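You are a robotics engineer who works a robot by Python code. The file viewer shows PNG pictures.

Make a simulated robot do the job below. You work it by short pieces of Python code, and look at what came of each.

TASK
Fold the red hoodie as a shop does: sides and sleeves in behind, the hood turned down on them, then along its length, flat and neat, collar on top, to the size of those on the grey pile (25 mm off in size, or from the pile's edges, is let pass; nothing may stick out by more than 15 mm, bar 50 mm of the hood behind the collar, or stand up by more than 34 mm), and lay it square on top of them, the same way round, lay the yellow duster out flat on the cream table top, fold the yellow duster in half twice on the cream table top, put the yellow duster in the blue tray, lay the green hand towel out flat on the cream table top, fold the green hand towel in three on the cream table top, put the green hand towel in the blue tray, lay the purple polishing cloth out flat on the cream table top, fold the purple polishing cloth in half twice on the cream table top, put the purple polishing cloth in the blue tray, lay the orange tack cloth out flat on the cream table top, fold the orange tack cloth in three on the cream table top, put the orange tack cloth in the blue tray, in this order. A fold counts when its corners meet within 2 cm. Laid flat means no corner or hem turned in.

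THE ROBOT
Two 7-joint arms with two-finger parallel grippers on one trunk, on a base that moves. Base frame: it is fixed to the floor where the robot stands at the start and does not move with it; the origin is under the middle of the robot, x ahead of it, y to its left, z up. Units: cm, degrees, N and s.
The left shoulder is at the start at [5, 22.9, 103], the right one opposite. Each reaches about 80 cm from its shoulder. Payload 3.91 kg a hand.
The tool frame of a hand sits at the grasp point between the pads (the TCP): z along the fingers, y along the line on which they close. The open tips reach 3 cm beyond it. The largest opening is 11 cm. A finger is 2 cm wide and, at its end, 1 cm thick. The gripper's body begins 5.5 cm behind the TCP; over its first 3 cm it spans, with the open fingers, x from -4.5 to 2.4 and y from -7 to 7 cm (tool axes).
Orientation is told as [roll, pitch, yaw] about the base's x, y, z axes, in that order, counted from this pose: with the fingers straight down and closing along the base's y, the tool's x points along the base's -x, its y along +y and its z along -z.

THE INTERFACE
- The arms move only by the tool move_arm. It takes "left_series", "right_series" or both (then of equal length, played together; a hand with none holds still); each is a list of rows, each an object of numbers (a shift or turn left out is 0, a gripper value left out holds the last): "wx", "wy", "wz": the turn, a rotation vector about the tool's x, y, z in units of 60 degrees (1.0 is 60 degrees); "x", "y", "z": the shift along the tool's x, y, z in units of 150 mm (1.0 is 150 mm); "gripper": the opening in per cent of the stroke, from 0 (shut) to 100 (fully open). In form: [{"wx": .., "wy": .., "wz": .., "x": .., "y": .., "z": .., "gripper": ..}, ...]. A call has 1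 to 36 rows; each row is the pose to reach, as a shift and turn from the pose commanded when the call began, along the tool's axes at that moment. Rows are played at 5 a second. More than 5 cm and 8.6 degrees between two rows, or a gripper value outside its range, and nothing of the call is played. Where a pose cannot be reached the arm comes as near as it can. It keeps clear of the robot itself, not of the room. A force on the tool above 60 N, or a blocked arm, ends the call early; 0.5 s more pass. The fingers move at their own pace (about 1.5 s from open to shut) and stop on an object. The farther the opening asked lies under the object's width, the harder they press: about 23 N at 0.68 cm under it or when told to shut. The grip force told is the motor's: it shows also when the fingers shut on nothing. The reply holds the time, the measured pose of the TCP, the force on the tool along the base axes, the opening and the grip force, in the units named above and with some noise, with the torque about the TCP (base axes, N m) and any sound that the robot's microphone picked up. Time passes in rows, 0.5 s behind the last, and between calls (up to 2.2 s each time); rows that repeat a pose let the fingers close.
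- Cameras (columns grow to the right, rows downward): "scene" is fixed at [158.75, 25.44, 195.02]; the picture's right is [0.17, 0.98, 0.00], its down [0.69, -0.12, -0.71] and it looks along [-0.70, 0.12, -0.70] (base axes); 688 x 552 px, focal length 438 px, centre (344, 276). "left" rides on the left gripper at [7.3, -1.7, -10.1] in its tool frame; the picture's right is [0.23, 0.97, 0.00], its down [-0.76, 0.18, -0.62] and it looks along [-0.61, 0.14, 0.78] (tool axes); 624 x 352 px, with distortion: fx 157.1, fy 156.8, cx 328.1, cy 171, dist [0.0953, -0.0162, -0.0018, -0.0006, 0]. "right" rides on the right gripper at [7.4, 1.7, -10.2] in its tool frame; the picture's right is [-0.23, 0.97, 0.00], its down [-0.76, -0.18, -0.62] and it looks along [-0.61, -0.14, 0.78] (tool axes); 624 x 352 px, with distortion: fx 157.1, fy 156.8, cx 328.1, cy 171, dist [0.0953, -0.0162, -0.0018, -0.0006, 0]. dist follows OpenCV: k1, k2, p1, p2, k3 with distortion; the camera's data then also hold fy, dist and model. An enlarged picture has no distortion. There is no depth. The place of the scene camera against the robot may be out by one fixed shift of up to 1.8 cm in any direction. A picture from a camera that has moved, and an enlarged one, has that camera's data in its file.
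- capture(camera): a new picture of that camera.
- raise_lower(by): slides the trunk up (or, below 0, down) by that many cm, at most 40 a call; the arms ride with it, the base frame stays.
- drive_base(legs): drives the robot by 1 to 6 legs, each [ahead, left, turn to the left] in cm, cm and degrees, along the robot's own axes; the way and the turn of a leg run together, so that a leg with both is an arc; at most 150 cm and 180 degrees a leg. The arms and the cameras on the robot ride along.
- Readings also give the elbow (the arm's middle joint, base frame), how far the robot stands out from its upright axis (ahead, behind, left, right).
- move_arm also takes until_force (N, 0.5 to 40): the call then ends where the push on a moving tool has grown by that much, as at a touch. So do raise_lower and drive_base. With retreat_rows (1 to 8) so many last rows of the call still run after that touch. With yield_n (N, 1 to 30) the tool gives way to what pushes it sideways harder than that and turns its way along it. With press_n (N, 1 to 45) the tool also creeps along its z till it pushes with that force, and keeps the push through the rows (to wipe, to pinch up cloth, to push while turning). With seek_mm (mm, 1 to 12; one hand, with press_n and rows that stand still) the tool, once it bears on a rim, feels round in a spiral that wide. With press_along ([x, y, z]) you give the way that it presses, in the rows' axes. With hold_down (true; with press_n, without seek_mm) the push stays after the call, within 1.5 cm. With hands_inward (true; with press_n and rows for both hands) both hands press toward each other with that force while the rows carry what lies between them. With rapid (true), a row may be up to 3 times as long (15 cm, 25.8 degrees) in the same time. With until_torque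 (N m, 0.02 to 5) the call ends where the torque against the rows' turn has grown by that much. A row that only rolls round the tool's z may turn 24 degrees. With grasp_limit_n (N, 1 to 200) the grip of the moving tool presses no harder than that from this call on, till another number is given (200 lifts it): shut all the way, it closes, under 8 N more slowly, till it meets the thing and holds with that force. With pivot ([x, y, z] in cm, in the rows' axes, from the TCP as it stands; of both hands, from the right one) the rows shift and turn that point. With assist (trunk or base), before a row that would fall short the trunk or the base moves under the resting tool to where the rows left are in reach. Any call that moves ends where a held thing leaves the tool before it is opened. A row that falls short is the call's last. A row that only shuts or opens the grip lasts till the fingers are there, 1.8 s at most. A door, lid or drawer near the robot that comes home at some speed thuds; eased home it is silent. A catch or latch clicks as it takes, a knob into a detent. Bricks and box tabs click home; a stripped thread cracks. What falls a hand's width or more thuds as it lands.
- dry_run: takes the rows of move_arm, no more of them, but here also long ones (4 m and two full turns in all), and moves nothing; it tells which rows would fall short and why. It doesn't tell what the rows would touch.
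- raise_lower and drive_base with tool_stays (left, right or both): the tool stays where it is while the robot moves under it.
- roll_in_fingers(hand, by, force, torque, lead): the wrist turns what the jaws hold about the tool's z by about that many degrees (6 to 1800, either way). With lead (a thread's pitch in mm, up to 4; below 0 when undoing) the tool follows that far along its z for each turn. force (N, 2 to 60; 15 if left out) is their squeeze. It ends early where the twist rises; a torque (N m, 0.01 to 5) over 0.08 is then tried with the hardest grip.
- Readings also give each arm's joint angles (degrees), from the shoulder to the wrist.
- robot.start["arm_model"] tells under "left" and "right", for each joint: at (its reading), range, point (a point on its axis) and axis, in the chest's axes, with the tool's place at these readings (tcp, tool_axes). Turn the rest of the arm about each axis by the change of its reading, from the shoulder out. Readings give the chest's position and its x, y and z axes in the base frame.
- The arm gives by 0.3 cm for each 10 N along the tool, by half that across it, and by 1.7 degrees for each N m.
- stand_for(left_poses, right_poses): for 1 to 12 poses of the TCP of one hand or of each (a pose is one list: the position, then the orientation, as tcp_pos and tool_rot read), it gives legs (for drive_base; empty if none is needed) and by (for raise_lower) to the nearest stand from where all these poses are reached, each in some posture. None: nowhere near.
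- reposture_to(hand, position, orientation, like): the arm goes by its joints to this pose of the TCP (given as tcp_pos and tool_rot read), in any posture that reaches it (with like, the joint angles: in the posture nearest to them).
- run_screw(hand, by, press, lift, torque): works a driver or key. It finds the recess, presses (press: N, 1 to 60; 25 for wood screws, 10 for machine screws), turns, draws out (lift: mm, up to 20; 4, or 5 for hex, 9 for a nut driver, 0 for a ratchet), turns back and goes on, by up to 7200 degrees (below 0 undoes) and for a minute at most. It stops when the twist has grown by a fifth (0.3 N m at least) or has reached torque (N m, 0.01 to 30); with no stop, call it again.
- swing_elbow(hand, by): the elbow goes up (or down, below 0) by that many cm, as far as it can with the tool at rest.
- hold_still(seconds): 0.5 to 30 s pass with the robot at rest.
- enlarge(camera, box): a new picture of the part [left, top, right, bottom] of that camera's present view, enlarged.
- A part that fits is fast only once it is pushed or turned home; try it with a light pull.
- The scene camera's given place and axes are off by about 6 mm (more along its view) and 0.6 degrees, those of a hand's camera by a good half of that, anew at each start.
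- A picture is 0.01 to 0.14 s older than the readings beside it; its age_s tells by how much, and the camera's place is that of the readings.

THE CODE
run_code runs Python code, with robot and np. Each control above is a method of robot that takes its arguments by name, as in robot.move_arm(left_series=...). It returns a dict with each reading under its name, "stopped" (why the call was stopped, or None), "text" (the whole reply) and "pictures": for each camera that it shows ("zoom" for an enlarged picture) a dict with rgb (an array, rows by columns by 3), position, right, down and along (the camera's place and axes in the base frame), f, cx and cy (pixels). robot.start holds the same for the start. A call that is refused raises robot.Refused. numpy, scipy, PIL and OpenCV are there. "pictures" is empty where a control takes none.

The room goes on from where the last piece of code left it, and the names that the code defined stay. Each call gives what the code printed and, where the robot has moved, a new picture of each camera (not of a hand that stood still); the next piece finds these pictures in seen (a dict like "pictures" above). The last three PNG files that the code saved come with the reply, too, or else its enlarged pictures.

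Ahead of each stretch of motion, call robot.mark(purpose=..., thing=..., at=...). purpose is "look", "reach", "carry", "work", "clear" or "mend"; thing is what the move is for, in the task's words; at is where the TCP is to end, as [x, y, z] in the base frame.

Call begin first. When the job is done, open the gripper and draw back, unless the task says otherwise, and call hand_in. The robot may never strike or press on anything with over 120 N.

Request:
begin()

```text
The code runs in /workdir/runs/start0.
time_s: 0.0
left_tcp_pos: [33.55, 24.6, 112.05]
left_tool_rot: [0.1, -0.1, 0.1]
left_ft_force: [0.0, -0.3, -1.0]
left_moment: [0.04, -0.01, -0.01]
left_width: 10.98
left_finger_force: 0.0
left_joint angles: [-8.8, 137.6, 40.3, 105.6, 142.4, -96.1, 40.2]
left_elbow: [10.32, 42.93, 126.32]
right_tcp_pos: [39.75, -12.52, 105.9]
right_tool_rot: [0.0, 0.0, -0.2]
right_ft_force: [0.8, 1.0, 0.6]
right_moment: [0.03, -0.03, 0.01]
right_width: 11.01
right_finger_force: 0.0
right_joint angles: [106.8, 32.6, -69.9, 99.9, -69.2, 115.2, -105.3]
right_elbow: [30.62, -38.26, 111.73]
trunk travel left (down, up): [-25.0, 25.3]
robot x, y, heading: [-0.25, 0.12, -0.1]
stands out: [44.2, 29.5, 50.3, 44.8]
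chest position: [0.03, 0.04, 103.0]
chest axes: [[1.0, 0.0, 0.0], [0.0, 1.0, 0.0], [0.0, 0.0, 1.0]]
at 0 s; pictures: scene, right, left
```

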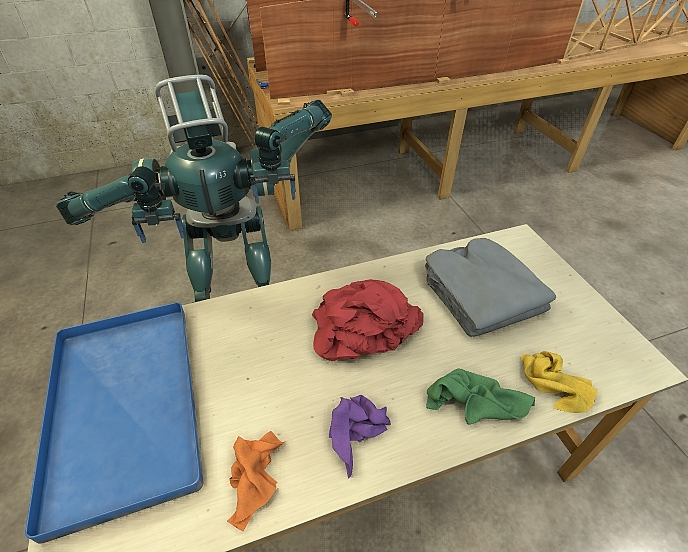

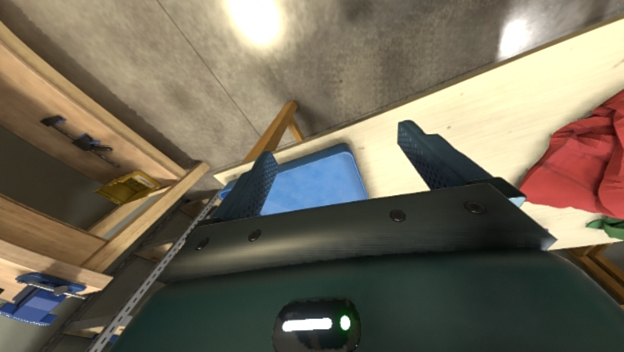

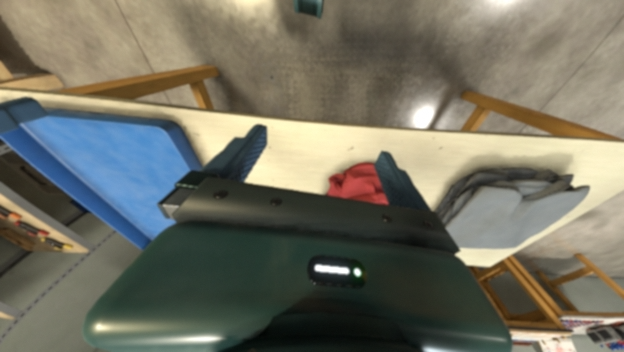

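```python
import numpy as np, cv2, json
from PIL import Image
print(robot.start.keys())
for k,v in robot.start.items():
    if k not in ('pictures','text'): print(k, v)
for k,v in robot.start['pictures'].items():
    print(k, {a:(b if a!='rgb' else b.shape) for a,b in v.items()})
r=robot.enlarge(camera='scene', box=[290,210,590,400])
print({a:(b if a!='rgb' else b.shape) for a,b in r['pictures']['zoom'].items()})
r=robot.enlarge(camera='scene', box=[410,225,570,345])
r=robot.enlarge(camera='scene', box=[295,265,440,375])
```

```text
dict_keys(['stopped', 'text', 'time_s', 'left_tcp_pos', 'left_tool_rot', 'left_ft_force', 'left_moment', 'left_width', 'left_finger_force', 'left_joint angles', 'left_elbow', 'right_tcp_pos', 'right_tool_rot', 'right_ft_force', 'right_moment', 'right_width', 'right_finger_force', 'right_joint angles', 'right_elbow', 'trunk travel left (down, up)', 'robot x, y, heading', 'stands out', 'chest position', 'chest axes', 'pictures', 'arm_model'])
stopped None
time_s 0.0
left_tcp_pos [33.55, 24.6, 112.05]
left_tool_rot [0.1, -0.1, 0.1]
left_ft_force [0.0, -0.3, -1.0]
left_moment [0.04, -0.01, -0.01]
left_width 10.98
left_finger_force 0.0
left_joint angles [-8.8, 137.6, 40.3, 105.6, 142.4, -96.1, 40.2]
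left_elbow [10.32, 42.93, 126.32]
right_tcp_pos [39.75, -12.52, 105.9]
right_tool_rot [0.0, 0.0, -0.2]
right_ft_force [0.8, 1.0, 0.6]
right_moment [0.03, -0.03, 0.01]
right_width 11.01
right_finger_force 0.0
right_joint angles [106.8, 32.6, -69.9, 99.9, -69.2, 115.2, -105.3]
right_elbow [30.62, -38.26, 111.73]
trunk travel left (down, up) [-25.0, 25.3]
robot x, y, heading [-0.25, 0.12, -0.1]
stands out [44.2, 29.5, 50.3, 44.8]
chest position [0.03, 0.04, 103.0]
chest axes [[1.0, 0.0, 0.0], [0.0, 1.0, 0.0], [0.0, 0.0, 1.0]]
arm_model {'left': {'at': [-8.81, 137.62, 40.32, 105.59, 142.36, -96.1, 40.23], 'range': [[-66.0, 170.0], [-23.0, 147.0], [-147.0, 147.0], [2.0, 144.0], [-164.0, 164.0], [-115.0, 115.0], [-172.0, 172.0]], 'point': [[5.0, 16.46, 0.0], [5.0, 22.9, 0.0], [6.05, 29.17, 6.79], [10.15, 42.84, 23.26], [18.1, 37.72, 25.86], [33.6, 24.64, 28.03], [33.6, 24.64, 22.53]], 'axis': [[0.0, -1.0, 0.0], [0.9882, 0.0, -0.1531], [-0.1131, -0.674, -0.73], [0.5607, 0.5632, -0.6069], [-0.7597, 0.6415, -0.1065], [-0.6452, -0.764, -0.0004], [-0.0005, -0.0001, 1.0]], 'slides': [False, False, False, False, False, False, False], 'tcp': [33.6, 24.64, 9.03], 'tool_axes': [[-1.0, -0.0009, -0.0005], [-0.0009, 1.0, 0.0001], [0.0005, 0.0001, -1.0]]}, 'right': {'at': [106.76, 32.57, -69.94, 99.93, -69.22, 115.16, -105.32], 'range': [[-66.0, 170.0], [-23.0, 147.0], [-147.0, 147.0], [2.0, 144.0], [-164.0, 164.0], [-115.0, 115.0], [-172.0, 172.0]], 'point': [[5.0, -16.46, 0.0], [5.0, -22.9, 0.0], [12.5, -27.91, 2.26], [30.79, -38.0, 8.48], [34.82, -30.41, 13.2], [39.72, -12.61, 21.88], [39.72, -12.61, 16.38]], 'axis': [[0.0, -1.0, 0.0], [0.2883, 0.0, -0.9575], [0.807, -0.5383, 0.243], [-0.4476, -0.2891, 0.8462], [0.2403, 0.8726, 0.4253], [-0.9641, 0.2655, -0.0001], [0.0001, 0.0, -1.0]], 'slides':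 [False, False, False, False, False, False, False], 'tcp': [39.72, -12.61, 2.88], 'tool_axes': [[-1.0, 0.0013, -0.0001], [0.0013, 1.0, 0.0], [0.0001, 0.0, -1.0]]}}
scene {'position': array([158.75,  25.44, 195.02]), 'right': array([0.1725, 0.985 , 0.    ]), 'down': array([ 0.6912, -0.1211, -0.7124]), 'along': array([-0.7017,  0.1229, -0.7018]), 'f': 438.1, 'cx': 344.0, 'cy': 276.0, 'age_s': 0.071, 'rgb': (552, 688, 3)}
right {'position': array([ 32.08, -10.95, 116.23]), 'right': array([0.23  , 0.9732, 0.0015]), 'down': array([ 0.7614, -0.1809,  0.6226]), 'along': array([ 0.6062, -0.142 , -0.7826]), 'f': 157.1, 'cx': 328.1, 'cy': 171.0, 'fy': 156.8, 'dist': array([ 0.0953, -0.0162, -0.0018, -0.0006,  0.    ]), 'model': 'radial', 'age_s': 0.032, 'rgb': (352, 624, 3)}
left {'position': array([ 26.34,  22.77, 121.97]), 'right': array([-2.278e-01,  9.737e-01, -4.000e-04]), 'down': array([0.7608, 0.1783, 0.6241]), 'along': array([ 0.6078,  0.1419, -0.7814]), 'f': 157.1, 'cx': 328.1, 'cy': 171.0, 'fy': 156.8, 'dist': array([ 0.0953, -0.0162, -0.0018, -0.0006,  0.    ]), 'model': 'radial', 'age_s': 0.024, 'rgb': (352, 624, 3)}
{'position': array([158.75,  25.44, 195.02]), 'right': array([0.1725, 0.985 , 0.    ]), 'down': array([ 0.6912, -0.1211, -0.7124]), 'along': array([-0.7017,  0.1229, -0.7018]), 'f': 1004.7, 'cx': 123.8, 'cy': 209.5, 'age_s': 0.071, 'rgb': (552, 688, 3)}
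at 0 s; pictures: 002_zoom.png, 003_zoom.png, 004_zoom.png
```

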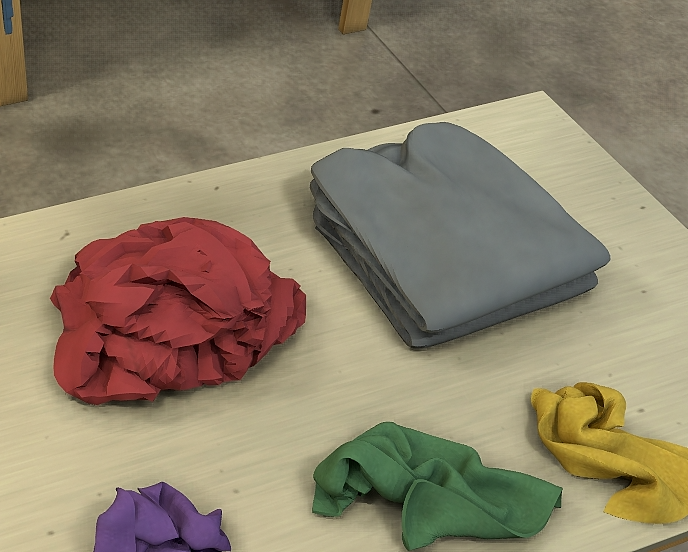

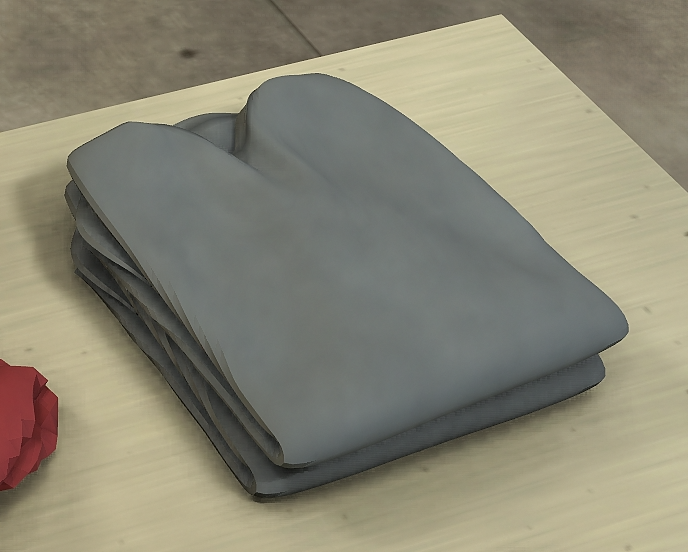

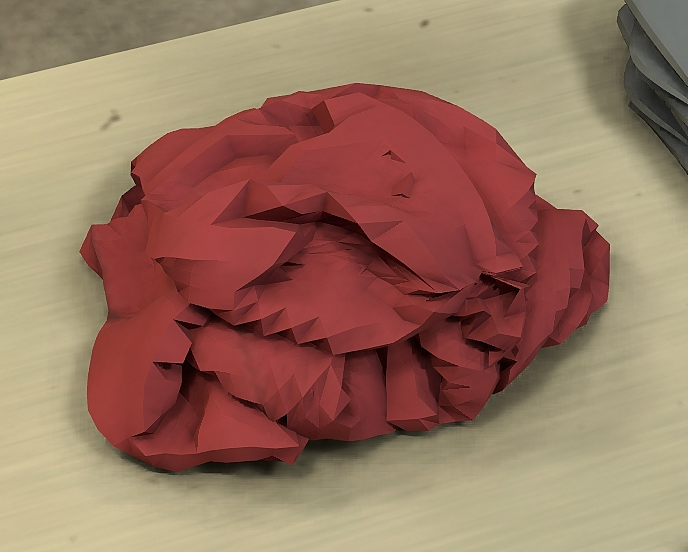

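```python
import numpy as np, cv2
from PIL import Image, ImageDraw
from scipy.spatial.transform import Rotation as Rot
def ray(p,u,v):
    if 'dist' in p and p.get('dist') is not None:
        K=np.array([[p['f'],0,p['cx']],[0,p.get('fy',p['f']),p['cy']],[0,0,1]])
        xy=cv2.undistortPointsIter(np.array([[[u,v]]],float),K,np.array(p['dist'],float),None,None,(cv2.TERM_CRITERIA_COUNT|cv2.TERM_CRITERIA_EPS,100,1e-9))[0,0]
    else:
        xy=((u-p['cx'])/p['f'],(v-p['cy'])/p['f'])
    d=xy[0]*np.array(p['right'])+xy[1]*np.array(p['down'])+np.array(p['along'])
    return np.array(p['position'],float),d/np.linalg.norm(d)
def onz(p,u,v,z):
    o,d=ray(p,u,v); return o+d*(z-o[2])/d[2]
def proj(p,P):
    P=np.asarray(P,float); q=P-np.array(p['position'])
    x=q@np.array(p['right']); y=q@np.array(p['down']); z=q@np.array(p['along'])
    z=np.where(z<1e-3,1e-3,z)
    x=x/z;y=y/z
    if 'dist' in p and p.get('dist') is not None:
        k1,k2,p1,p2,k3=p['dist']; r2=x*x+y*y
        bad=r2>5.2
        g=1+k1*r2+k2*r2*r2+k3*r2**3
        x,y=x*g+2*p1*x*y+p2*(r2+2*x*x), y*g+p1*(r2+2*y*y)+2*p2*x*y
        x=np.where(bad,1e4,x)
    return np.stack([p['f']*x+p['cx'],p.get('fy',p['f'])*y+p['cy']],-1)
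def tri(*obs):
    A=np.zeros((3,3));b=np.zeros(3);rs=[]
    for p,u,v in obs:
        o,d=ray(p,u,v);M=np.eye(3)-np.outer(d,d);A+=M;b+=M@o;rs.append((o,M))
    X=np.linalg.solve(A,b)
    return X,[round(float(np.linalg.norm(M@(X-o))),2) for o,M in rs]
P0=robot.start['pictures']
def up(p,name,box=None,s=3):
    im=Image.fromarray(p['rgb'])
    if box: im=im.crop(box)
    im=im.resize((im.width*s,im.height*s),Image.LANCZOS); im.save(name)
up(P0['left'],'l.png',s=2); up(P0['right'],'r.png',s=2); up(P0['scene'],'s.png',s=2)
```

```text
at 0 s; pictures: l.png, r.png, s.png
```

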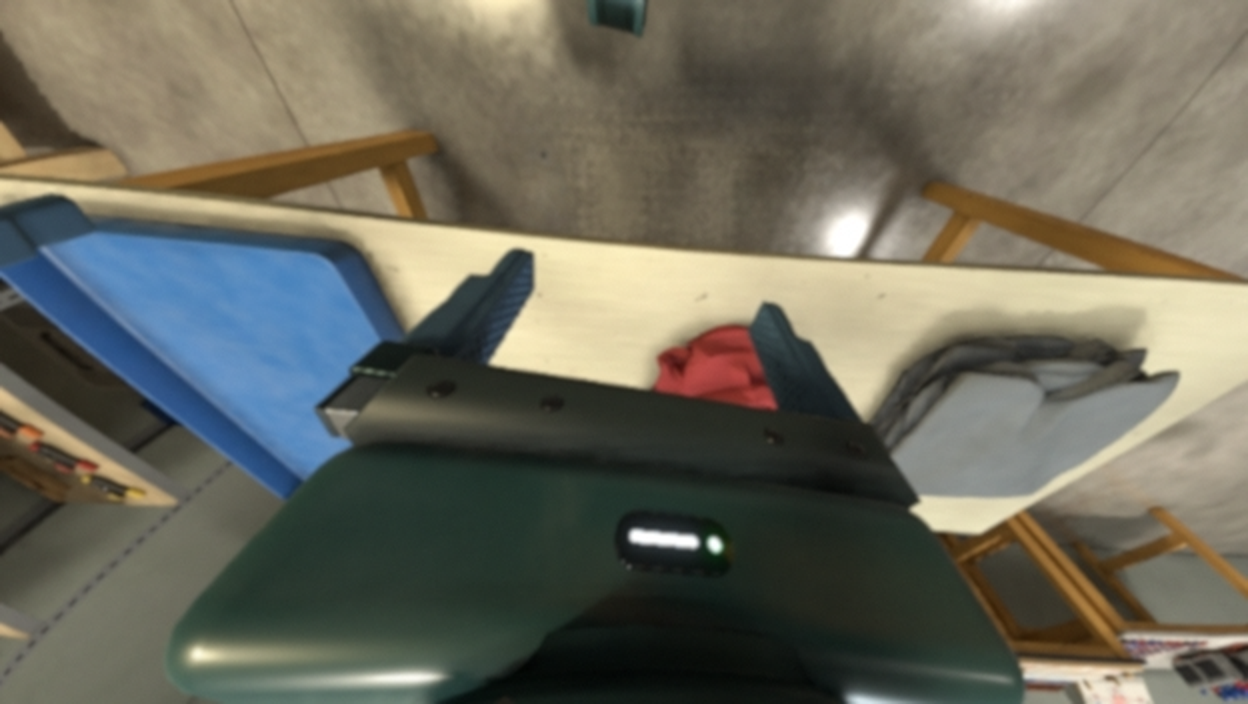

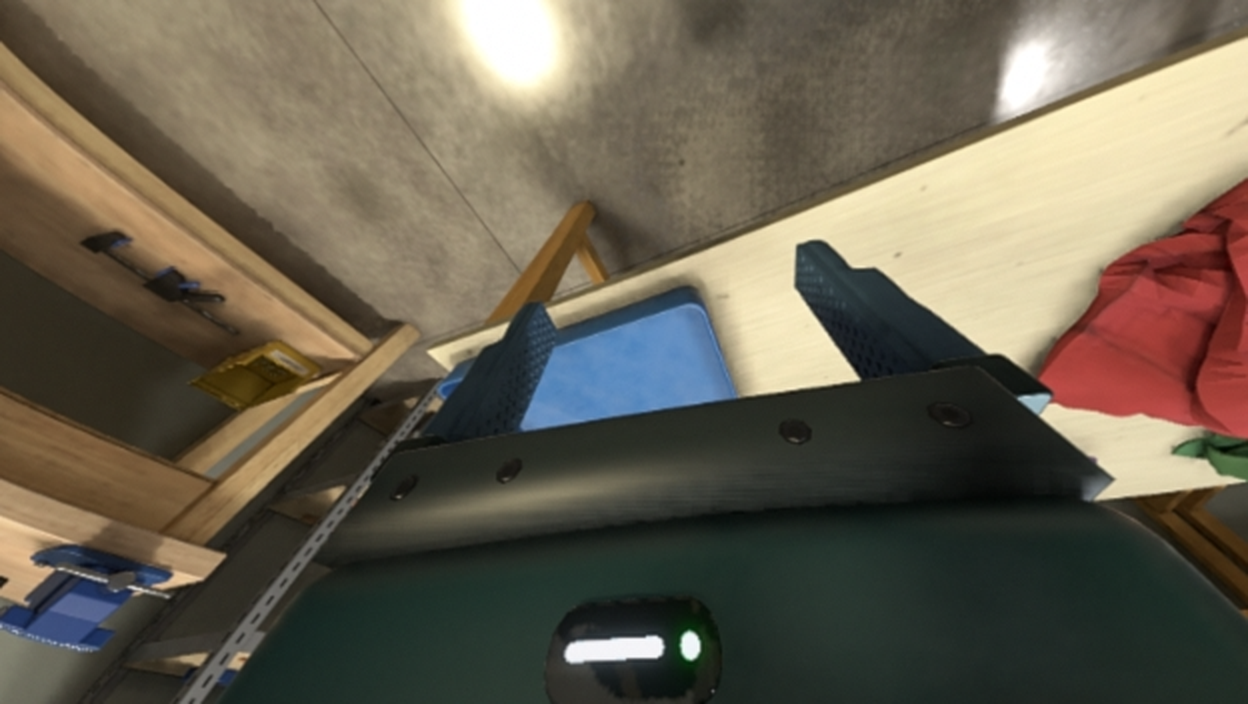

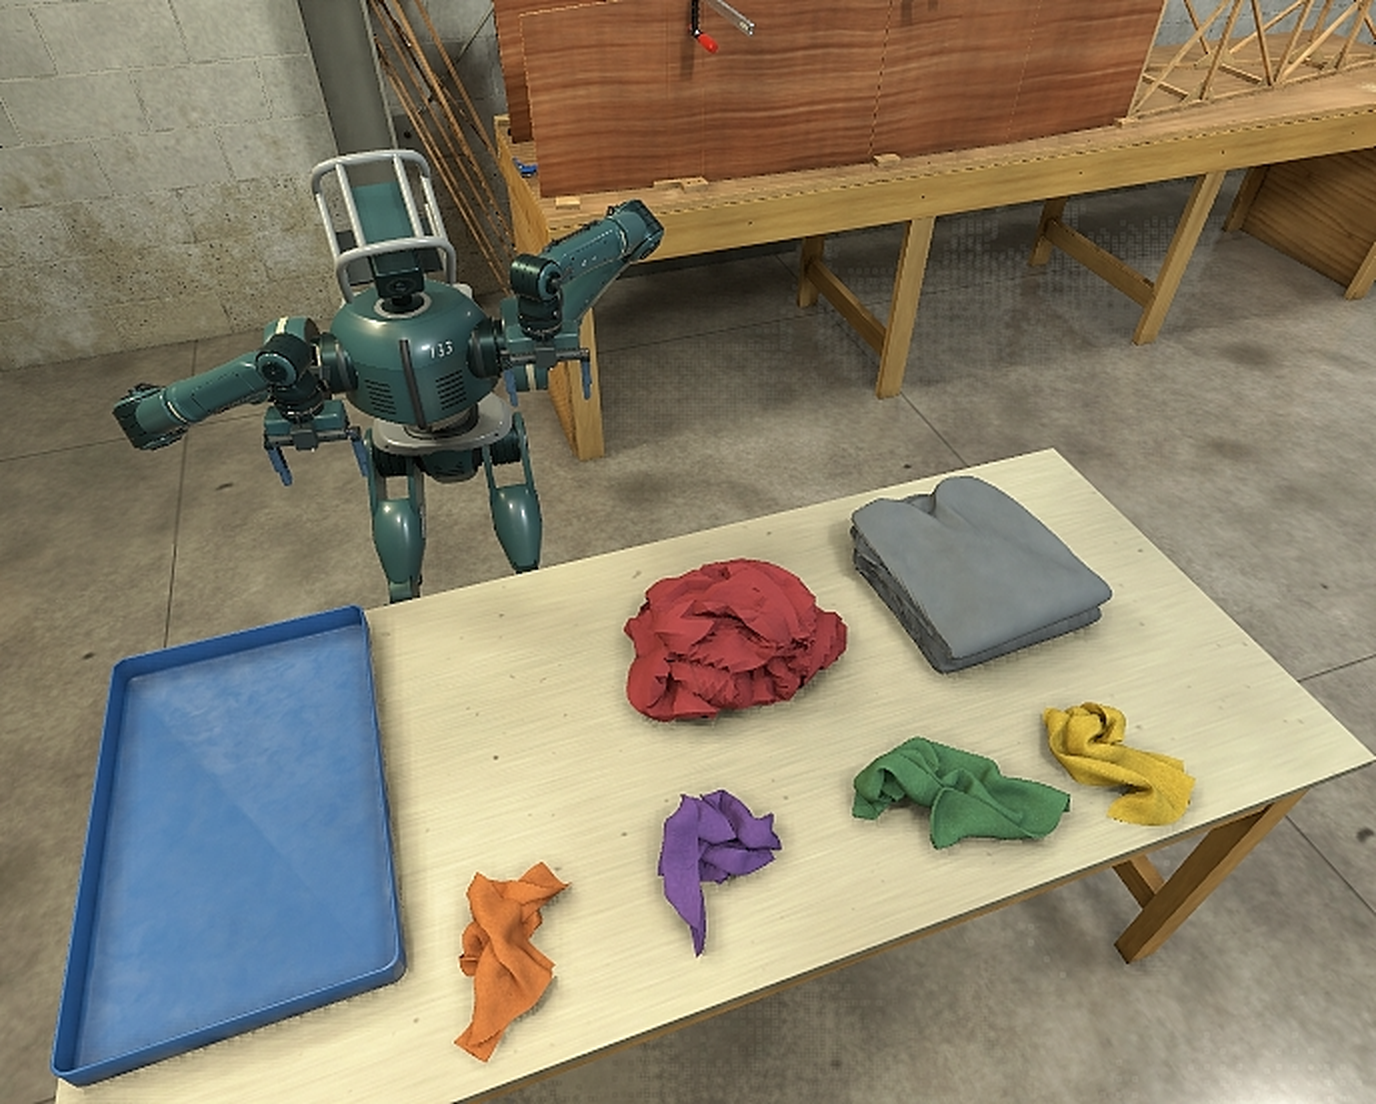

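```python
S=P0['scene'];L=P0['left'];R_=P0['right']
print(tri((L,701/2-.25,297/2-.25),(S,637/2-.25,574/2-.25)))
print(tri((L,881/2-.25,296/2-.25),(S,768/2-.25,534/2-.25)))
print(tri((R_,1238/2,132/2),(S,637/2,574/2)))
print(tri((L,985/2,533/2),(S,1376/2,762/2)))
def ortho(p,z,x0=30,x1=125,y0=-75,y1=125,s=6,grid=10,name=None,marks=None):
    # picture: right = -y (robot's view), up = +x
    xs=x1-(np.arange(int((x1-x0)*s))+.5)/s; ys=y1-(np.arange(int((y1-y0)*s))+.5)/s
    Y,X=np.meshgrid(ys,xs)
    uv=proj(p,np.stack([X,Y,np.full_like(X,z)],-1)).astype(np.float32)
    im=cv2.remap(p['rgb'],uv[...,0],uv[...,1],cv2.INTER_CUBIC)
    raw=im.copy()
    if name:
        I=Image.fromarray(im);d=ImageDraw.Draw(I,'RGBA')
        if grid:
            for x in range(int(np.ceil(x0/grid)*grid),int(x1)+1,grid):
                d.line([(0,(x1-x)*s),(I.width,(x1-x)*s)],fill=(0,0,0,60));d.text((2,(x1-x)*s),str(x),fill=(0,0,255))
            for y in range(int(np.ceil(y0/grid)*grid),int(y1)+1,grid):
                d.line([((y1-y)*s,0),((y1-y)*s,I.height)],fill=(0,0,0,60));d.text(((y1-y)*s+2,2),str(y),fill=(0,0,255))
        for m in marks or []:
            u,v=(y1-m[1])*s,(x1-m[0])*s; d.ellipse([u-3,v-3,u+3,v+3],outline=(0,255,255),width=2)
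        I.save(name)
    return raw
ortho(S,75,name='o.png')
```

```text
(array([48.39856611, 35.02818268, 80.69790452]), [0.28, 0.28])
(array([42.61601243, 60.67306701, 80.69511538]), [0.56, 0.56])
(array([48.57931496, 35.61068819, 81.33854793]), [0.44, 0.44])
(array([106.37985856, 139.03317077,  79.92668187]), [0.63, 0.63])
at 0 s; pictures: o.png
```

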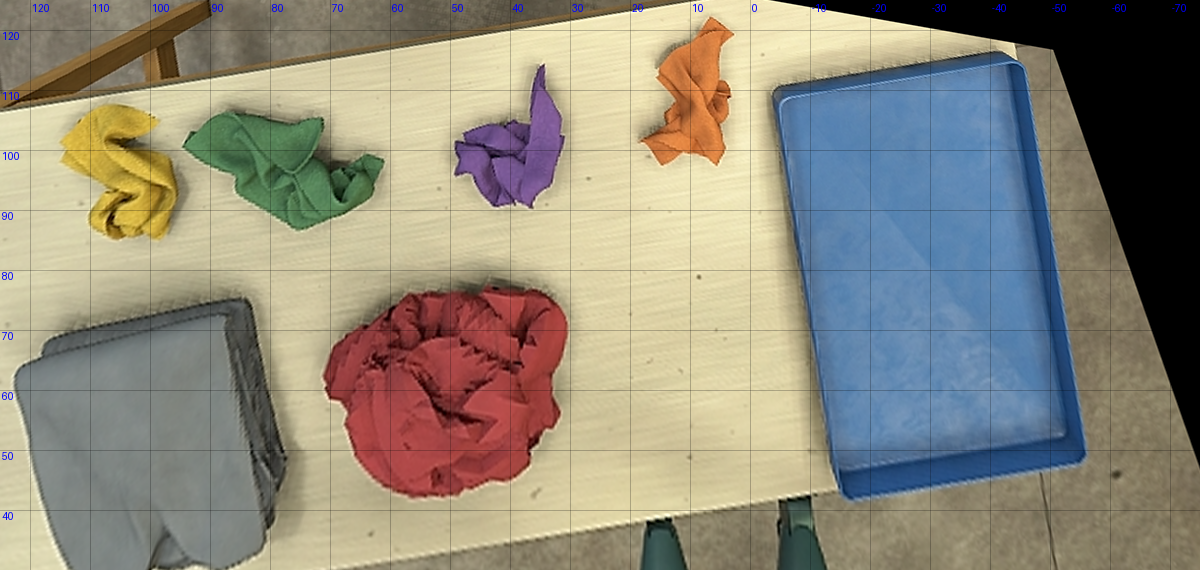

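```python
ZT=80.5
for n,(u,v) in dict(nearL=(1053/2,449/2),farL=(1376/2,761/2),near2=(372/2,610/2),far2=(485/2,1100/2),right=(57/2,1090/2)).items():
    print(n,onz(S,u-.25,v-.25,ZT).round(1))
ortho(S,ZT,x0=20,x1=135,y0=-60,y1=145,name='o.png')
for b in ([400,335,610,435],[210,385,400,540]):
    robot.enlarge(camera='scene',box=b)
```

```text
nearL [ 26.8 126.9  80.5]
farL [105.9 139.4  80.5]
near2 [ 48.8 -11.4  80.5]
far2 [127.8   7.3  80.5]
right [118.3 -41.1  80.5]
at 0 s; pictures: o.png
```

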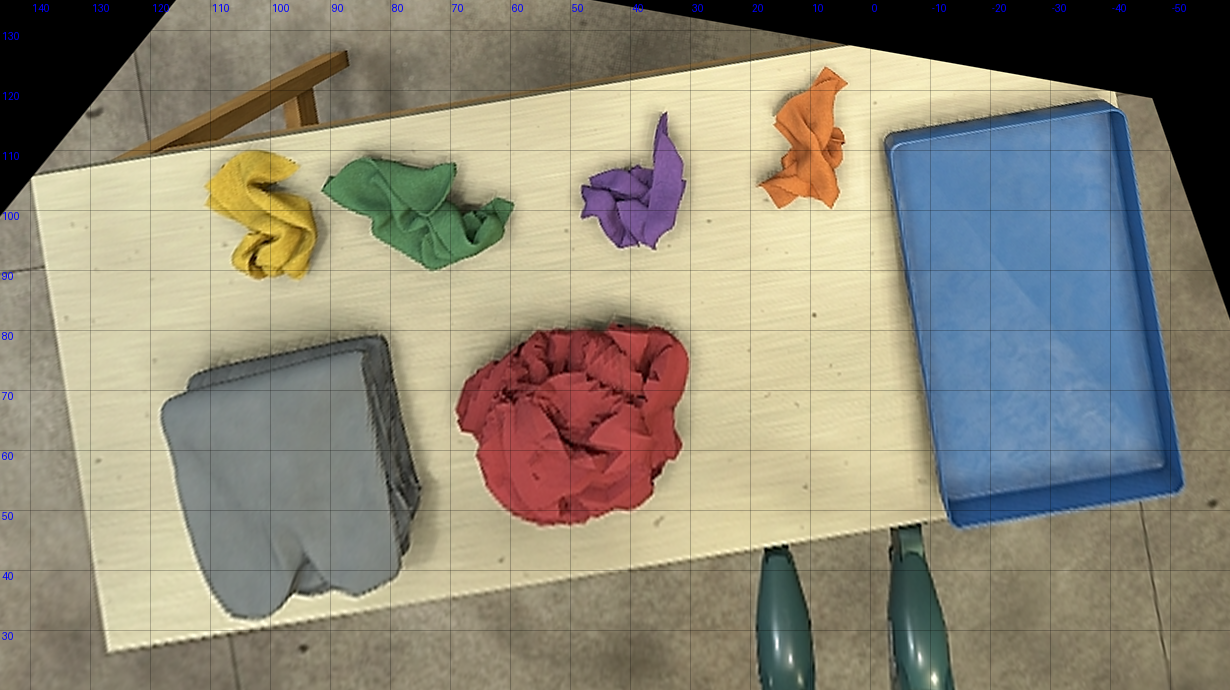

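```python
import time
lib=r'''
import numpy as np, cv2, time, datetime
from PIL import Image, ImageDraw
from scipy.spatial.transform import Rotation as Rot, Slerp
TH=9.04
RT=Rot.from_euler('z',TH,degrees=True).as_matrix()
R0=np.diag([-1.,1,-1])
def t2b(P): return np.asarray(P,float)@RT.T
def b2t(P): return np.asarray(P,float)@RT
def rpy2R(r): return Rot.from_euler('xyz',r,degrees=True).as_matrix()@R0
def R2rpy(R): return Rot.from_matrix(R@R0).as_euler('xyz',degrees=True)
def ori(yaw=0,tilt=0,az=0):
    # table frame: fingers down, turned by yaw, then leaned so that they point toward azimuth az by tilt
    ax=np.array([np.sin(np.radians(az)),-np.cos(np.radians(az)),0])
    return Rot.from_rotvec(ax*np.radians(tilt)).as_matrix()@Rot.from_euler('z',yaw,degrees=True).as_matrix()@R0
ST={}
def upd(r):
    for k,v in r.items():
        if k not in('pictures','text'): ST[k]=v
    return r
def pose(h):
    return b2t(ST[h+'_tcp_pos']), RT.T@rpy2R(ST[h+'_tool_rot'])
def basepose():
    x,y,h=ST['robot x, y, heading']; p=b2t([x,y,0]); return np.array([p[0],p[1],h-TH])
def status():
    for h in('left','right'):
        p,R=pose(h)
        print(h[0].upper(),p.round(1),'z',R[:,2].round(2),'y',R[:,1].round(2),'w',ST[h+'_width'],'F',b2t(ST[h+'_ft_force']).round(1),'q',np.round(ST[h+'_joint angles']).astype(int).tolist())
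    print('base',basepose().round(1),'chest z',ST['chest position'][2],'t',ST['time_s'],'stopped',ST['stopped'],'|',datetime.datetime.utcnow().strftime('%H:%M:%S'))
def mark(purpose,thing,at):
    robot.mark(purpose=purpose,thing=thing,at=[round(float(v),1) for v in t2b(at)])
def ang(A,B): return np.degrees(np.linalg.norm(Rot.from_matrix(A.T@B).as_rotvec()))
def plan(L=None,R=None,step=4.5,astep=7.8):
    # waypoints: (pos or None, R or None, opening cm or None[, rows]); both lists same length
    hs={h:w for h,w in(('left',L),('right',R)) if w is not None}
    n=len(next(iter(hs.values())))
    cur={h:(*pose(h),None) for h in hs}; out={h:[] for h in hs}
    for i in range(n):
        tg={};k=1
        for h,w in hs.items():
            e=list(w[i])+[None]*(4-len(w[i]))
            p=cur[h][0] if e[0] is None else np.asarray(e[0],float); Q=cur[h][1] if e[1] is None else e[1]
            tg[h]=(p,Q,e[2])
            k=max(k,int(np.ceil(np.linalg.norm(p-cur[h][0])/step-1e-6)),int(np.ceil(ang(cur[h][1],Q)/astep-1e-6)),e[3] or 1)
        for h in hs:
            p0,Q0,g0=cur[h];p1,Q1,g1=tg[h]; rv=Rot.from_matrix(Q0.T@Q1).as_rotvec()
            for j in range(1,k+1):
                s=j/k
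                out[h].append((p0+(p1-p0)*s,Q0@Rot.from_rotvec(rv*s).as_matrix(),g1))
            cur[h]=(p1,Q1,g1)
    return out
def torows(seq,base):
    p0,Q0=base;rows=[]
    for p,Q,g in seq:
        d=Q0.T@(p-p0)/15; w=np.degrees(Rot.from_matrix(Q0.T@Q).as_rotvec())/60
        r=dict(x=float(d[0]),y=float(d[1]),z=float(d[2]),wx=float(w[0]),wy=float(w[1]),wz=float(w[2]))
        if g is not None: r['gripper']=float(np.clip(g/11*100,0,100))
        rows.append(r)
    return rows
def play(out,**kw):
    n=len(next(iter(out.values()))); i=0; r=None
    parts=int(np.ceil(n/36)); m=int(np.ceil(n/parts))
    while i<n:
        args={}
        for h,seq in out.items():
            args[h+'_series']=torows(seq[i:i+m],pose(h))
        r=upd(robot.move_arm(**args,**kw)); i+=m
        if r['stopped']: print('STOPPED:',r['stopped']); break
        if i<n and any(np.linalg.norm(pose(h)[0]-s[i-1][0])>1.5 for h,s in out.items()):
            print('fell short'); break
    return r
def go(L=None,R=None,step=4.5,astep=7.8,**kw):
    return play(plan(L,R,step,astep),**kw)
def dry(L=None,R=None,step=4.5):
    out=plan(L,R,step); n=len(next(iter(out.values())))
    idx=np.unique(np.linspace(0,n-1,min(n,36)).round().astype(int))
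    r=robot.dry_run(**{h+'_series':torows([s[i] for i in idx],pose(h)) for h,s in out.items()})
    print('dry',n,'rows:',r['text'][:900]); return r
def drive(a,b,hd=0,**kw):
    c=basepose(); t=np.radians(c[2]); d=np.array([a,b])-c[:2]
    dh=(hd-c[2]+180)%360-180
    tm=t+np.radians(dh)/2*kw.pop('arc',0)
    leg=[float(d[0]*np.cos(tm)+d[1]*np.sin(tm)),float(-d[0]*np.sin(tm)+d[1]*np.cos(tm)),float(dh)]
    return upd(robot.drive_base(legs=[leg],**kw))
def cam(p):
    q=dict(p)
    for k in('position','right','down','along'): q[k]=b2t(p[k])
    return q
'''
open('lib.py','w').write(lib); exec(lib)
upd(robot.start); status()
S=cam(P0['scene']);L=cam(P0['left']);R_=cam(P0['right'])
ortho(S,ZT,x0=40,x1=130,y0=-65,y1=125,name='o.png')
z=robot.enlarge(camera='left',box=[420,150,610,260])['pictures']['zoom']; ZL=cam(z)
z=robot.enlarge(camera='scene',box=[410,225,570,345])['pictures']['zoom']; ZS=cam(z)
Image.fromarray(ZL['rgb']).save('zl.png')
print(onz(ZS,255,495,ZT),onz(ZS,605,378,ZT+1.5))
```

```text
L [ 37.  19. 112.] z [ 0.  0. -1.] y [0.16 0.99 0.  ] w 10.98 F [-0.  -0.3 -1. ] q [-9, 138, 40, 106, 142, -96, 40]
R [ 37.3 -18.6 105.9] z [ 0.  0. -1.] y [0.16 0.99 0.  ] w 11.01 F [0.9 0.9 0.6] q [107, 33, -70, 100, -69, 115, -105]
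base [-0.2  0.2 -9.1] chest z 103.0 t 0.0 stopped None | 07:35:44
[90.58011175 67.65073062 80.5       ] [90.31265959 99.09181471 82.        ]
at 0 s; pictures: o.png, zl.png
```

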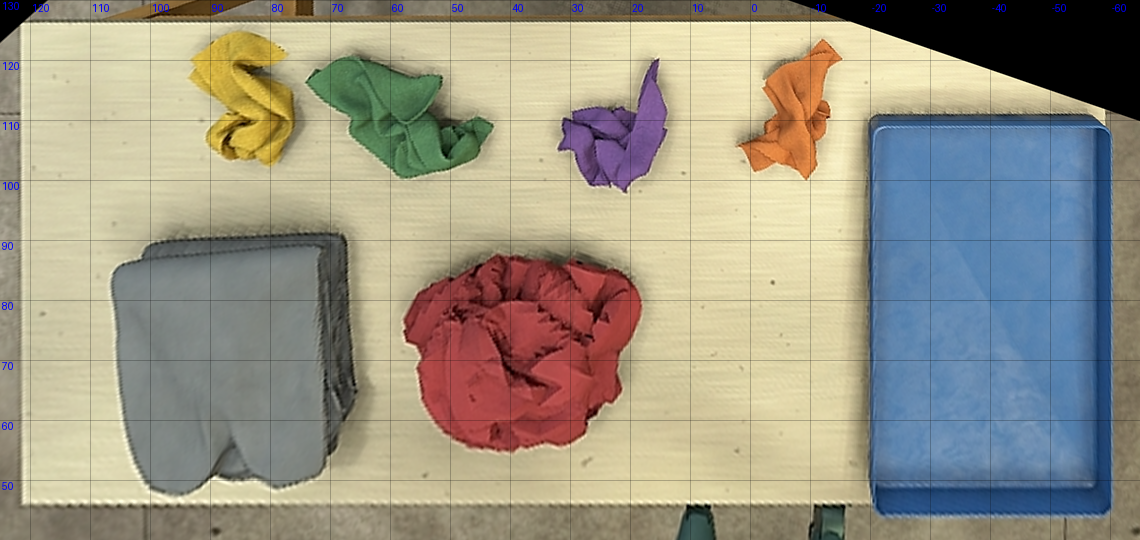

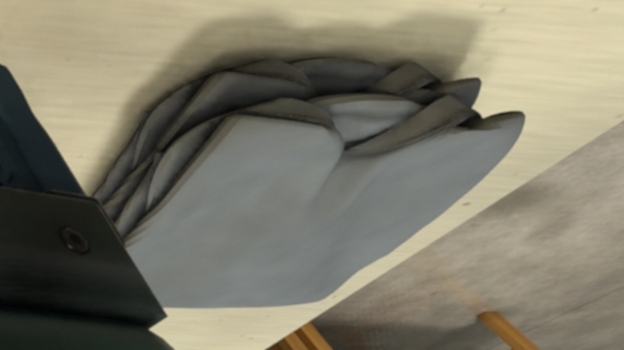

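```python
for a,b in [((70,158),(232,115)),((238,155),(343,148)),((130,123),(325,128)),((627,325),(330,297))]:
    print(tri((ZS,*a),(ZL,*b)))
mark('reach','red hoodie',[60,50,112])
t0=time.time()
r=drive(20,33,0); print(r['text']); status(); print(time.time()-t0)
```

```text
(array([59.59002243, 65.73935882, 87.76034434]), [1.18, 1.18])
(array([63.41396225, 79.85869705, 87.34367265]), [1.01, 1.01])
(array([58.7490933 , 71.8347753 , 89.64650611]), [0.77, 0.77])
(array([90.12812448, 98.80735205, 87.5676919 ]), [0.42, 0.42])
time_s: 3.6
left_tcp_pos: [41.09, 66.64, 111.95]
left_tool_rot: [0.0, 0.1, 8.8]
left_ft_force: [0.1, 0.4, 0.2]
left_moment: [0.01, 0.04, -0.01]
left_width: 10.98
left_finger_force: 0.0
left_joint angles: [-8.8, 137.6, 40.3, 105.6, 142.4, -96.1, 40.2]
left_elbow: [15.06, 80.62, 126.39]
right_tcp_pos: [52.93, 30.86, 105.84]
right_tool_rot: [0.0, 0.0, 8.8]
right_ft_force: [-0.8, 0.9, 0.0]
right_moment: [-0.01, 0.03, -0.01]
right_width: 11.01
right_finger_force: 0.0
right_joint angles: [106.8, 32.6, -69.9, 99.9, -69.2, 115.2, -105.3]
right_elbow: [48.07, 4.33, 111.41]
trunk travel left (down, up): [-25.0, 25.3]
robot x, y, heading: [11.48, 37.07, 8.9]
stands out: [44.3, 29.5, 50.4, 44.7]
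chest position: [11.67, 37.1, 102.95]
chest axes: [[0.988, 0.1543, -0.0006], [-0.1543, 0.988, -0.0005], [0.0005, 0.0006, 1.0]]
L [ 51.1  59.4 112. ] z [-0.  0. -1.] y [0. 1. 0.] w 10.98 F [0.2 0.4 0.2] q [-9, 138, 40, 106, 142, -96, 40]
R [ 57.1  22.2 105.8] z [ 0.  0. -1.] y [0. 1. 0.] w 11.01 F [-0.6  1.   0. ] q [107, 33, -70, 100, -69, 115, -105]
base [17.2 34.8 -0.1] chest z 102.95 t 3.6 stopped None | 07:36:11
2.3491151332855225
at 4 s; pictures: scene, right, left
```

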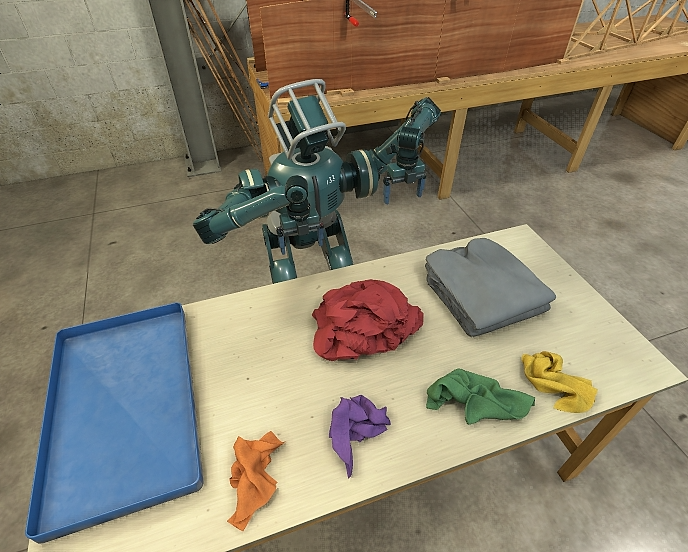

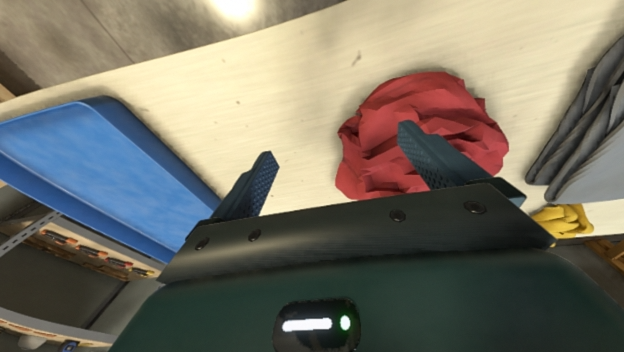

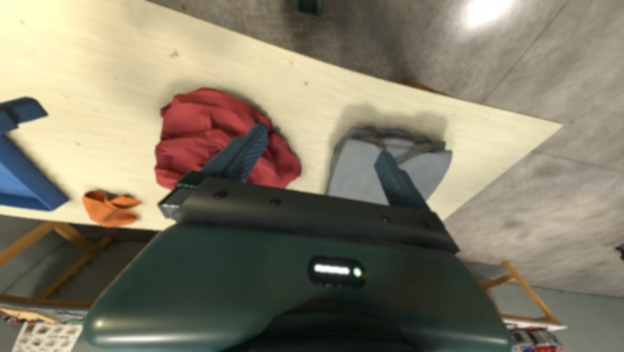

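```python
def zoom(c,box,name=None):
    z=cam(robot.enlarge(camera=c,box=[int(v) for v in box])['pictures']['zoom'])
    if name: Image.fromarray(z['rgb']).save(name)
    return z
L1=cam(seen['left']);R1=cam(seen['right'])
ZR1=zoom('right',[310,55,550,210],'a.png'); ZL1=zoom('left',[120,75,330,200],'b.png'); ZL2=zoom('left',[310,115,470,215],'c.png')
```

```text
at 4 s; pictures: a.png, b.png, c.png
```

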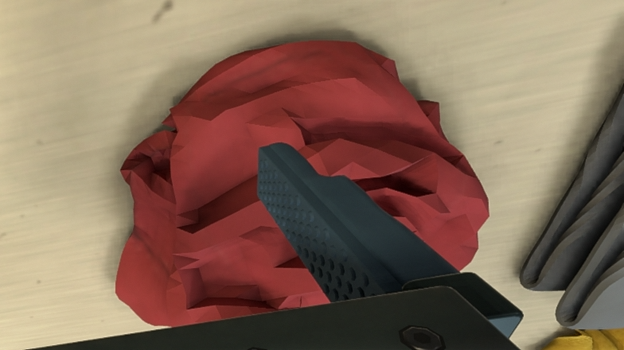

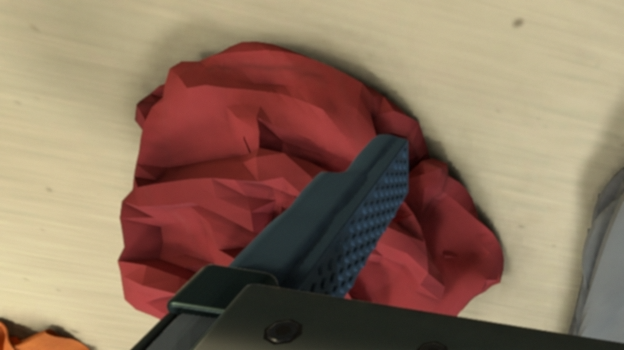

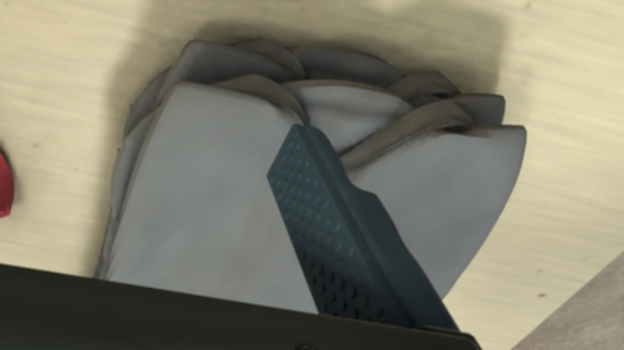

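```python
Za=zoom('scene',[300,290,380,370],'a.png'); Zb=zoom('right',[325,100,405,200],'b.png'); Zc=zoom('scene',[360,280,440,360],'c.png')
```

```text
at 4 s; pictures: a.png, b.png, c.png
```

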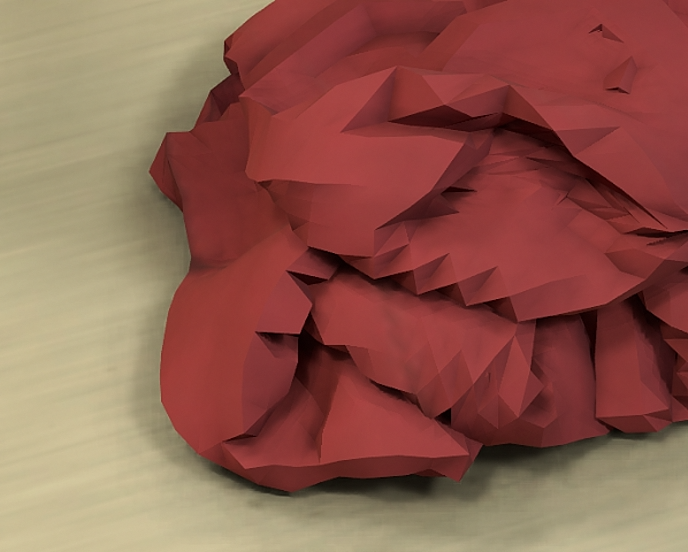

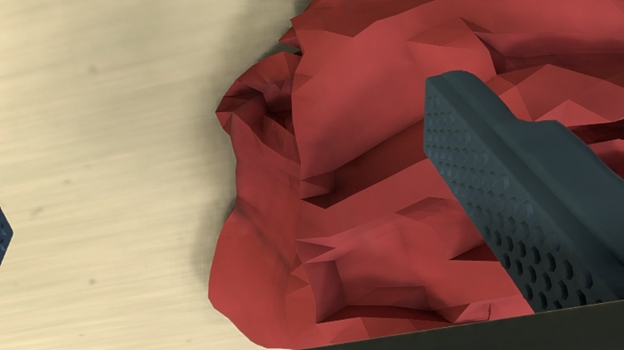

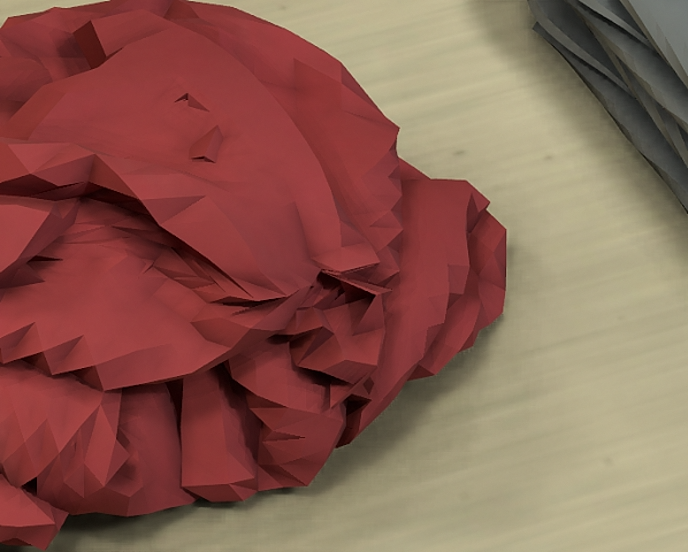

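```python
for a,b in [((150,172),(216,112)),((190,272),(237,200)),((165,132),(232,112)),((243,97),(300,55)),((247,178),(302,180)),((310,250),(300,240))]:
    print(tri((Za,*a),(Zb,*b)))
print(tri((S,497/2-.25,758/2-.25),(R1,237,102)), tri((S,637/2-.25,574/2-.25),(R1,358,57)))
rawS=robot.enlarge(camera='scene',box=[230,270,340,400]); Zd=cam(rawS['pictures']['zoom']); Image.fromarray(Zd['rgb']).save('a.png')
Ze=zoom('right',[200,35,380,135],'b.png')
```

```text
(array([65.71395415, 21.75817302, 81.04232769]), [0.42, 0.42])
(array([72.7050398 , 21.84286208, 81.50849868]), [0.51, 0.51])
(array([65.06115798, 22.82524465, 82.94855718]), [0.44, 0.44])
(array([62.92419089, 27.50387096, 81.65517988]), [0.5, 0.5])
(array([70.18469769, 25.99062647, 84.28026375]), [0.96, 0.96])
(array([75.39544026, 26.38703959, 84.30441324]), [0.1, 0.1])
(array([61.10406456, -8.1485087 , 53.29354105]), [4.67, 4.67]) (array([52.94967975, 27.91609569, 80.39209706]), [0.56, 0.56])
at 4 s; pictures: a.png, b.png
```

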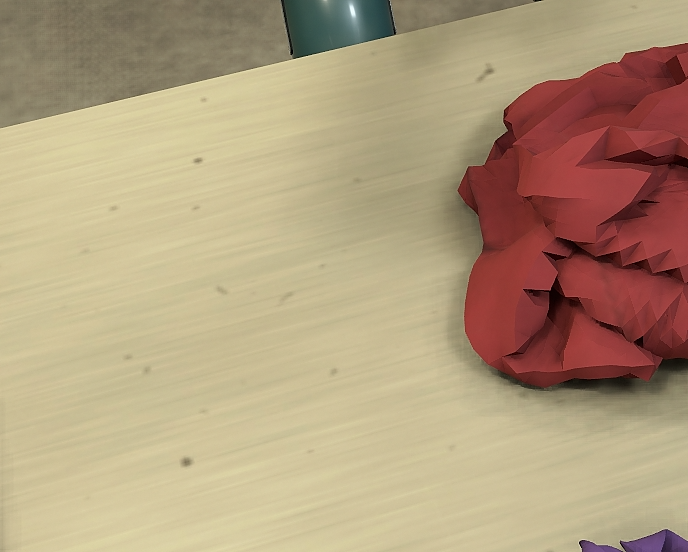

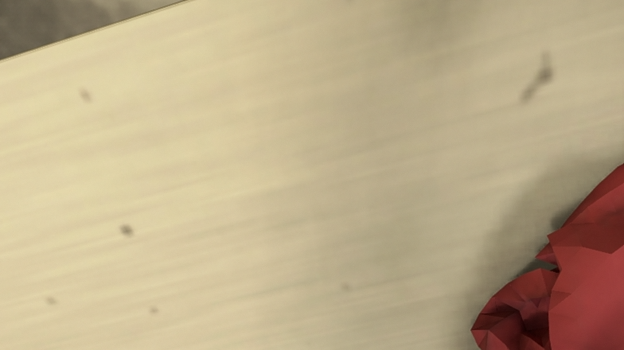

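```python
for a,b in [((198,160),(126,230)),((204,100),(85,95)),((490,70),(545,74)),((196,207),(154,311)),((113,208),(51,301))]:
    print(tri((Zd,*a),(Ze,*b)))
mark('reach','red hoodie cuff',[68.5,22.3,90])
t0=time.time()
r=go(R=[([68.5,22.3,90],ori(0),4.6)]); status(); print(time.time()-t0)
```

```text
(array([54.90252246,  2.53488251, 79.95034983]), [0.36, 0.36])
(array([48.18724799,  4.22699217, 79.76340945]), [0.35, 0.35])
(array([53.00710631, 28.18675187, 80.44640667]), [0.42, 0.42])
(array([59.9371916 ,  1.49156035, 80.08257814]), [0.37, 0.37])
(array([57.78030607, -4.85000905, 79.92841249]), [0.35, 0.35])
L [ 51.   59.3 112. ] z [ 0.  0. -1.] y [0. 1. 0.] w 10.98 F [0.  0.8 0.9] q [-9, 138, 40, 106, 142, -96, 40]
R [68.3 22.1 90. ] z [ 0.  0. -1.] y [-0.  1.  0.] w 4.58 F [-0.2  0.4  0.2] q [98, 29, -91, 85, -83, 93, -124]
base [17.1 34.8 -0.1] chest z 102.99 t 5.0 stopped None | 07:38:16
7.468364000320435
at 5 s; pictures: scene, right
```

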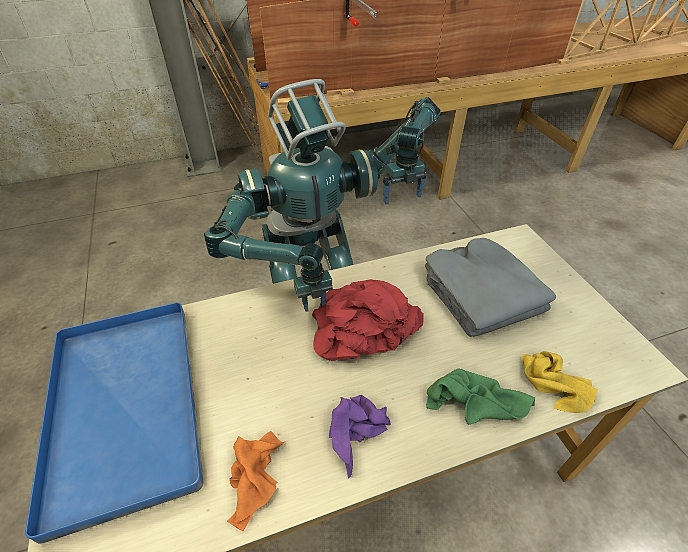

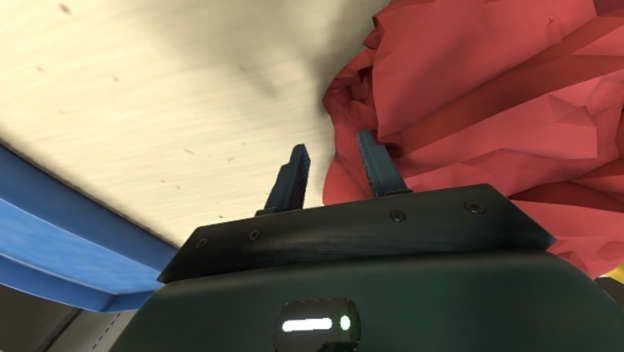

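```python
R2=cam(seen['right']); Zf=zoom('right',[270,40,450,200],'a.png'); Zg=zoom('scene',[280,260,360,340],'b.png')
print(tri((Ze,126,230),(R2,65,9)), tri((Zb,216,112),(R2,323,102)))
for u,v in [(323,102),(335,158),(376,128),(372,67)]: print(onz(R2,u,v,81.5).round(1))
p,Q=pose('right')
for s in(-1,1): print(proj(Zg,p+Q@[0,s*2.8,3]), proj(Zf,p+Q@[0,s*2.3,3]))
```

```text
(array([54.95518743,  3.29888741, 80.70054183]), [0.04, 0.04]) (array([65.84082723, 22.07036337, 81.00845218]), [0.11, 0.11])
[65.7 22.  81.5]
[73.4 21.8 81.5]
[70.2 27.6 81.5]
[63.8 27.4 81.5]
[254.67807897 349.53054021] [193.19971017 238.67580806]
[368.14887826 320.15222408] [299.78279378 216.82398216]
at 5 s; pictures: a.png, b.png
```

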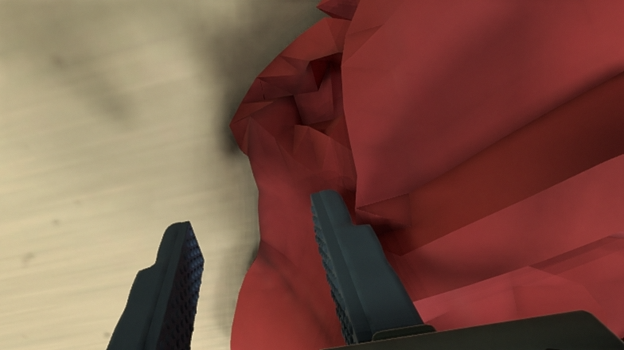

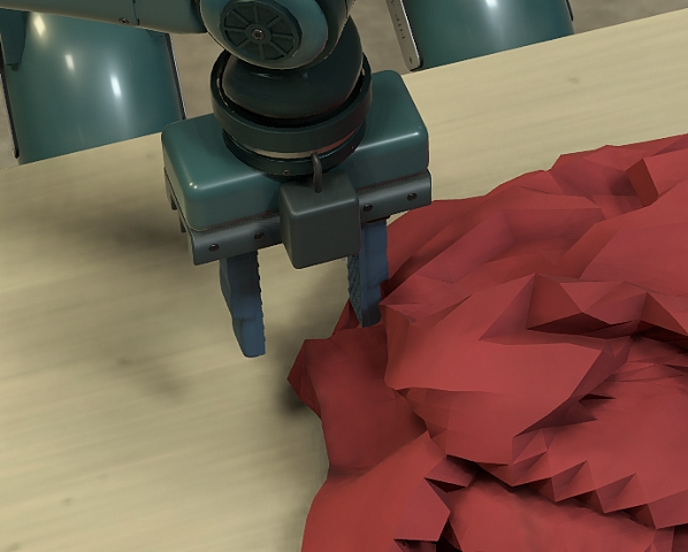

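```python
mark('reach','red hoodie cuff',[69,22.9,83.3])
t0=time.time()
r=go(R=[([69,22.9,86],ori(0),4.6),([69,22.9,82.6],None,None,3)],until_force=6); status(); print(time.time()-t0)
```

```text
STOPPED: stopped in row 4 (right hand): the force on the tool changed by as much as was asked; the commanded pose now lies on the row's line, as far along as the tool got
L [ 51.   59.3 112. ] z [-0.  0. -1.] y [0. 1. 0.] w 10.98 F [-0.6  0.6  0.2] q [-9, 138, 40, 106, 142, -96, 40]
R [69. 23. 84.] z [ 0.    0.01 -1.  ] y [0.   1.   0.01] w 4.57 F [ 0.1 -0.8  3.2] q [92, 28, -94, 84, -87, 88, -124]
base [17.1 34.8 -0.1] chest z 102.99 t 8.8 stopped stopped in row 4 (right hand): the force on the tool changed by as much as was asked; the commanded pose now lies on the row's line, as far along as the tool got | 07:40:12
81.85041332244873
at 9 s; pictures: scene, right
```

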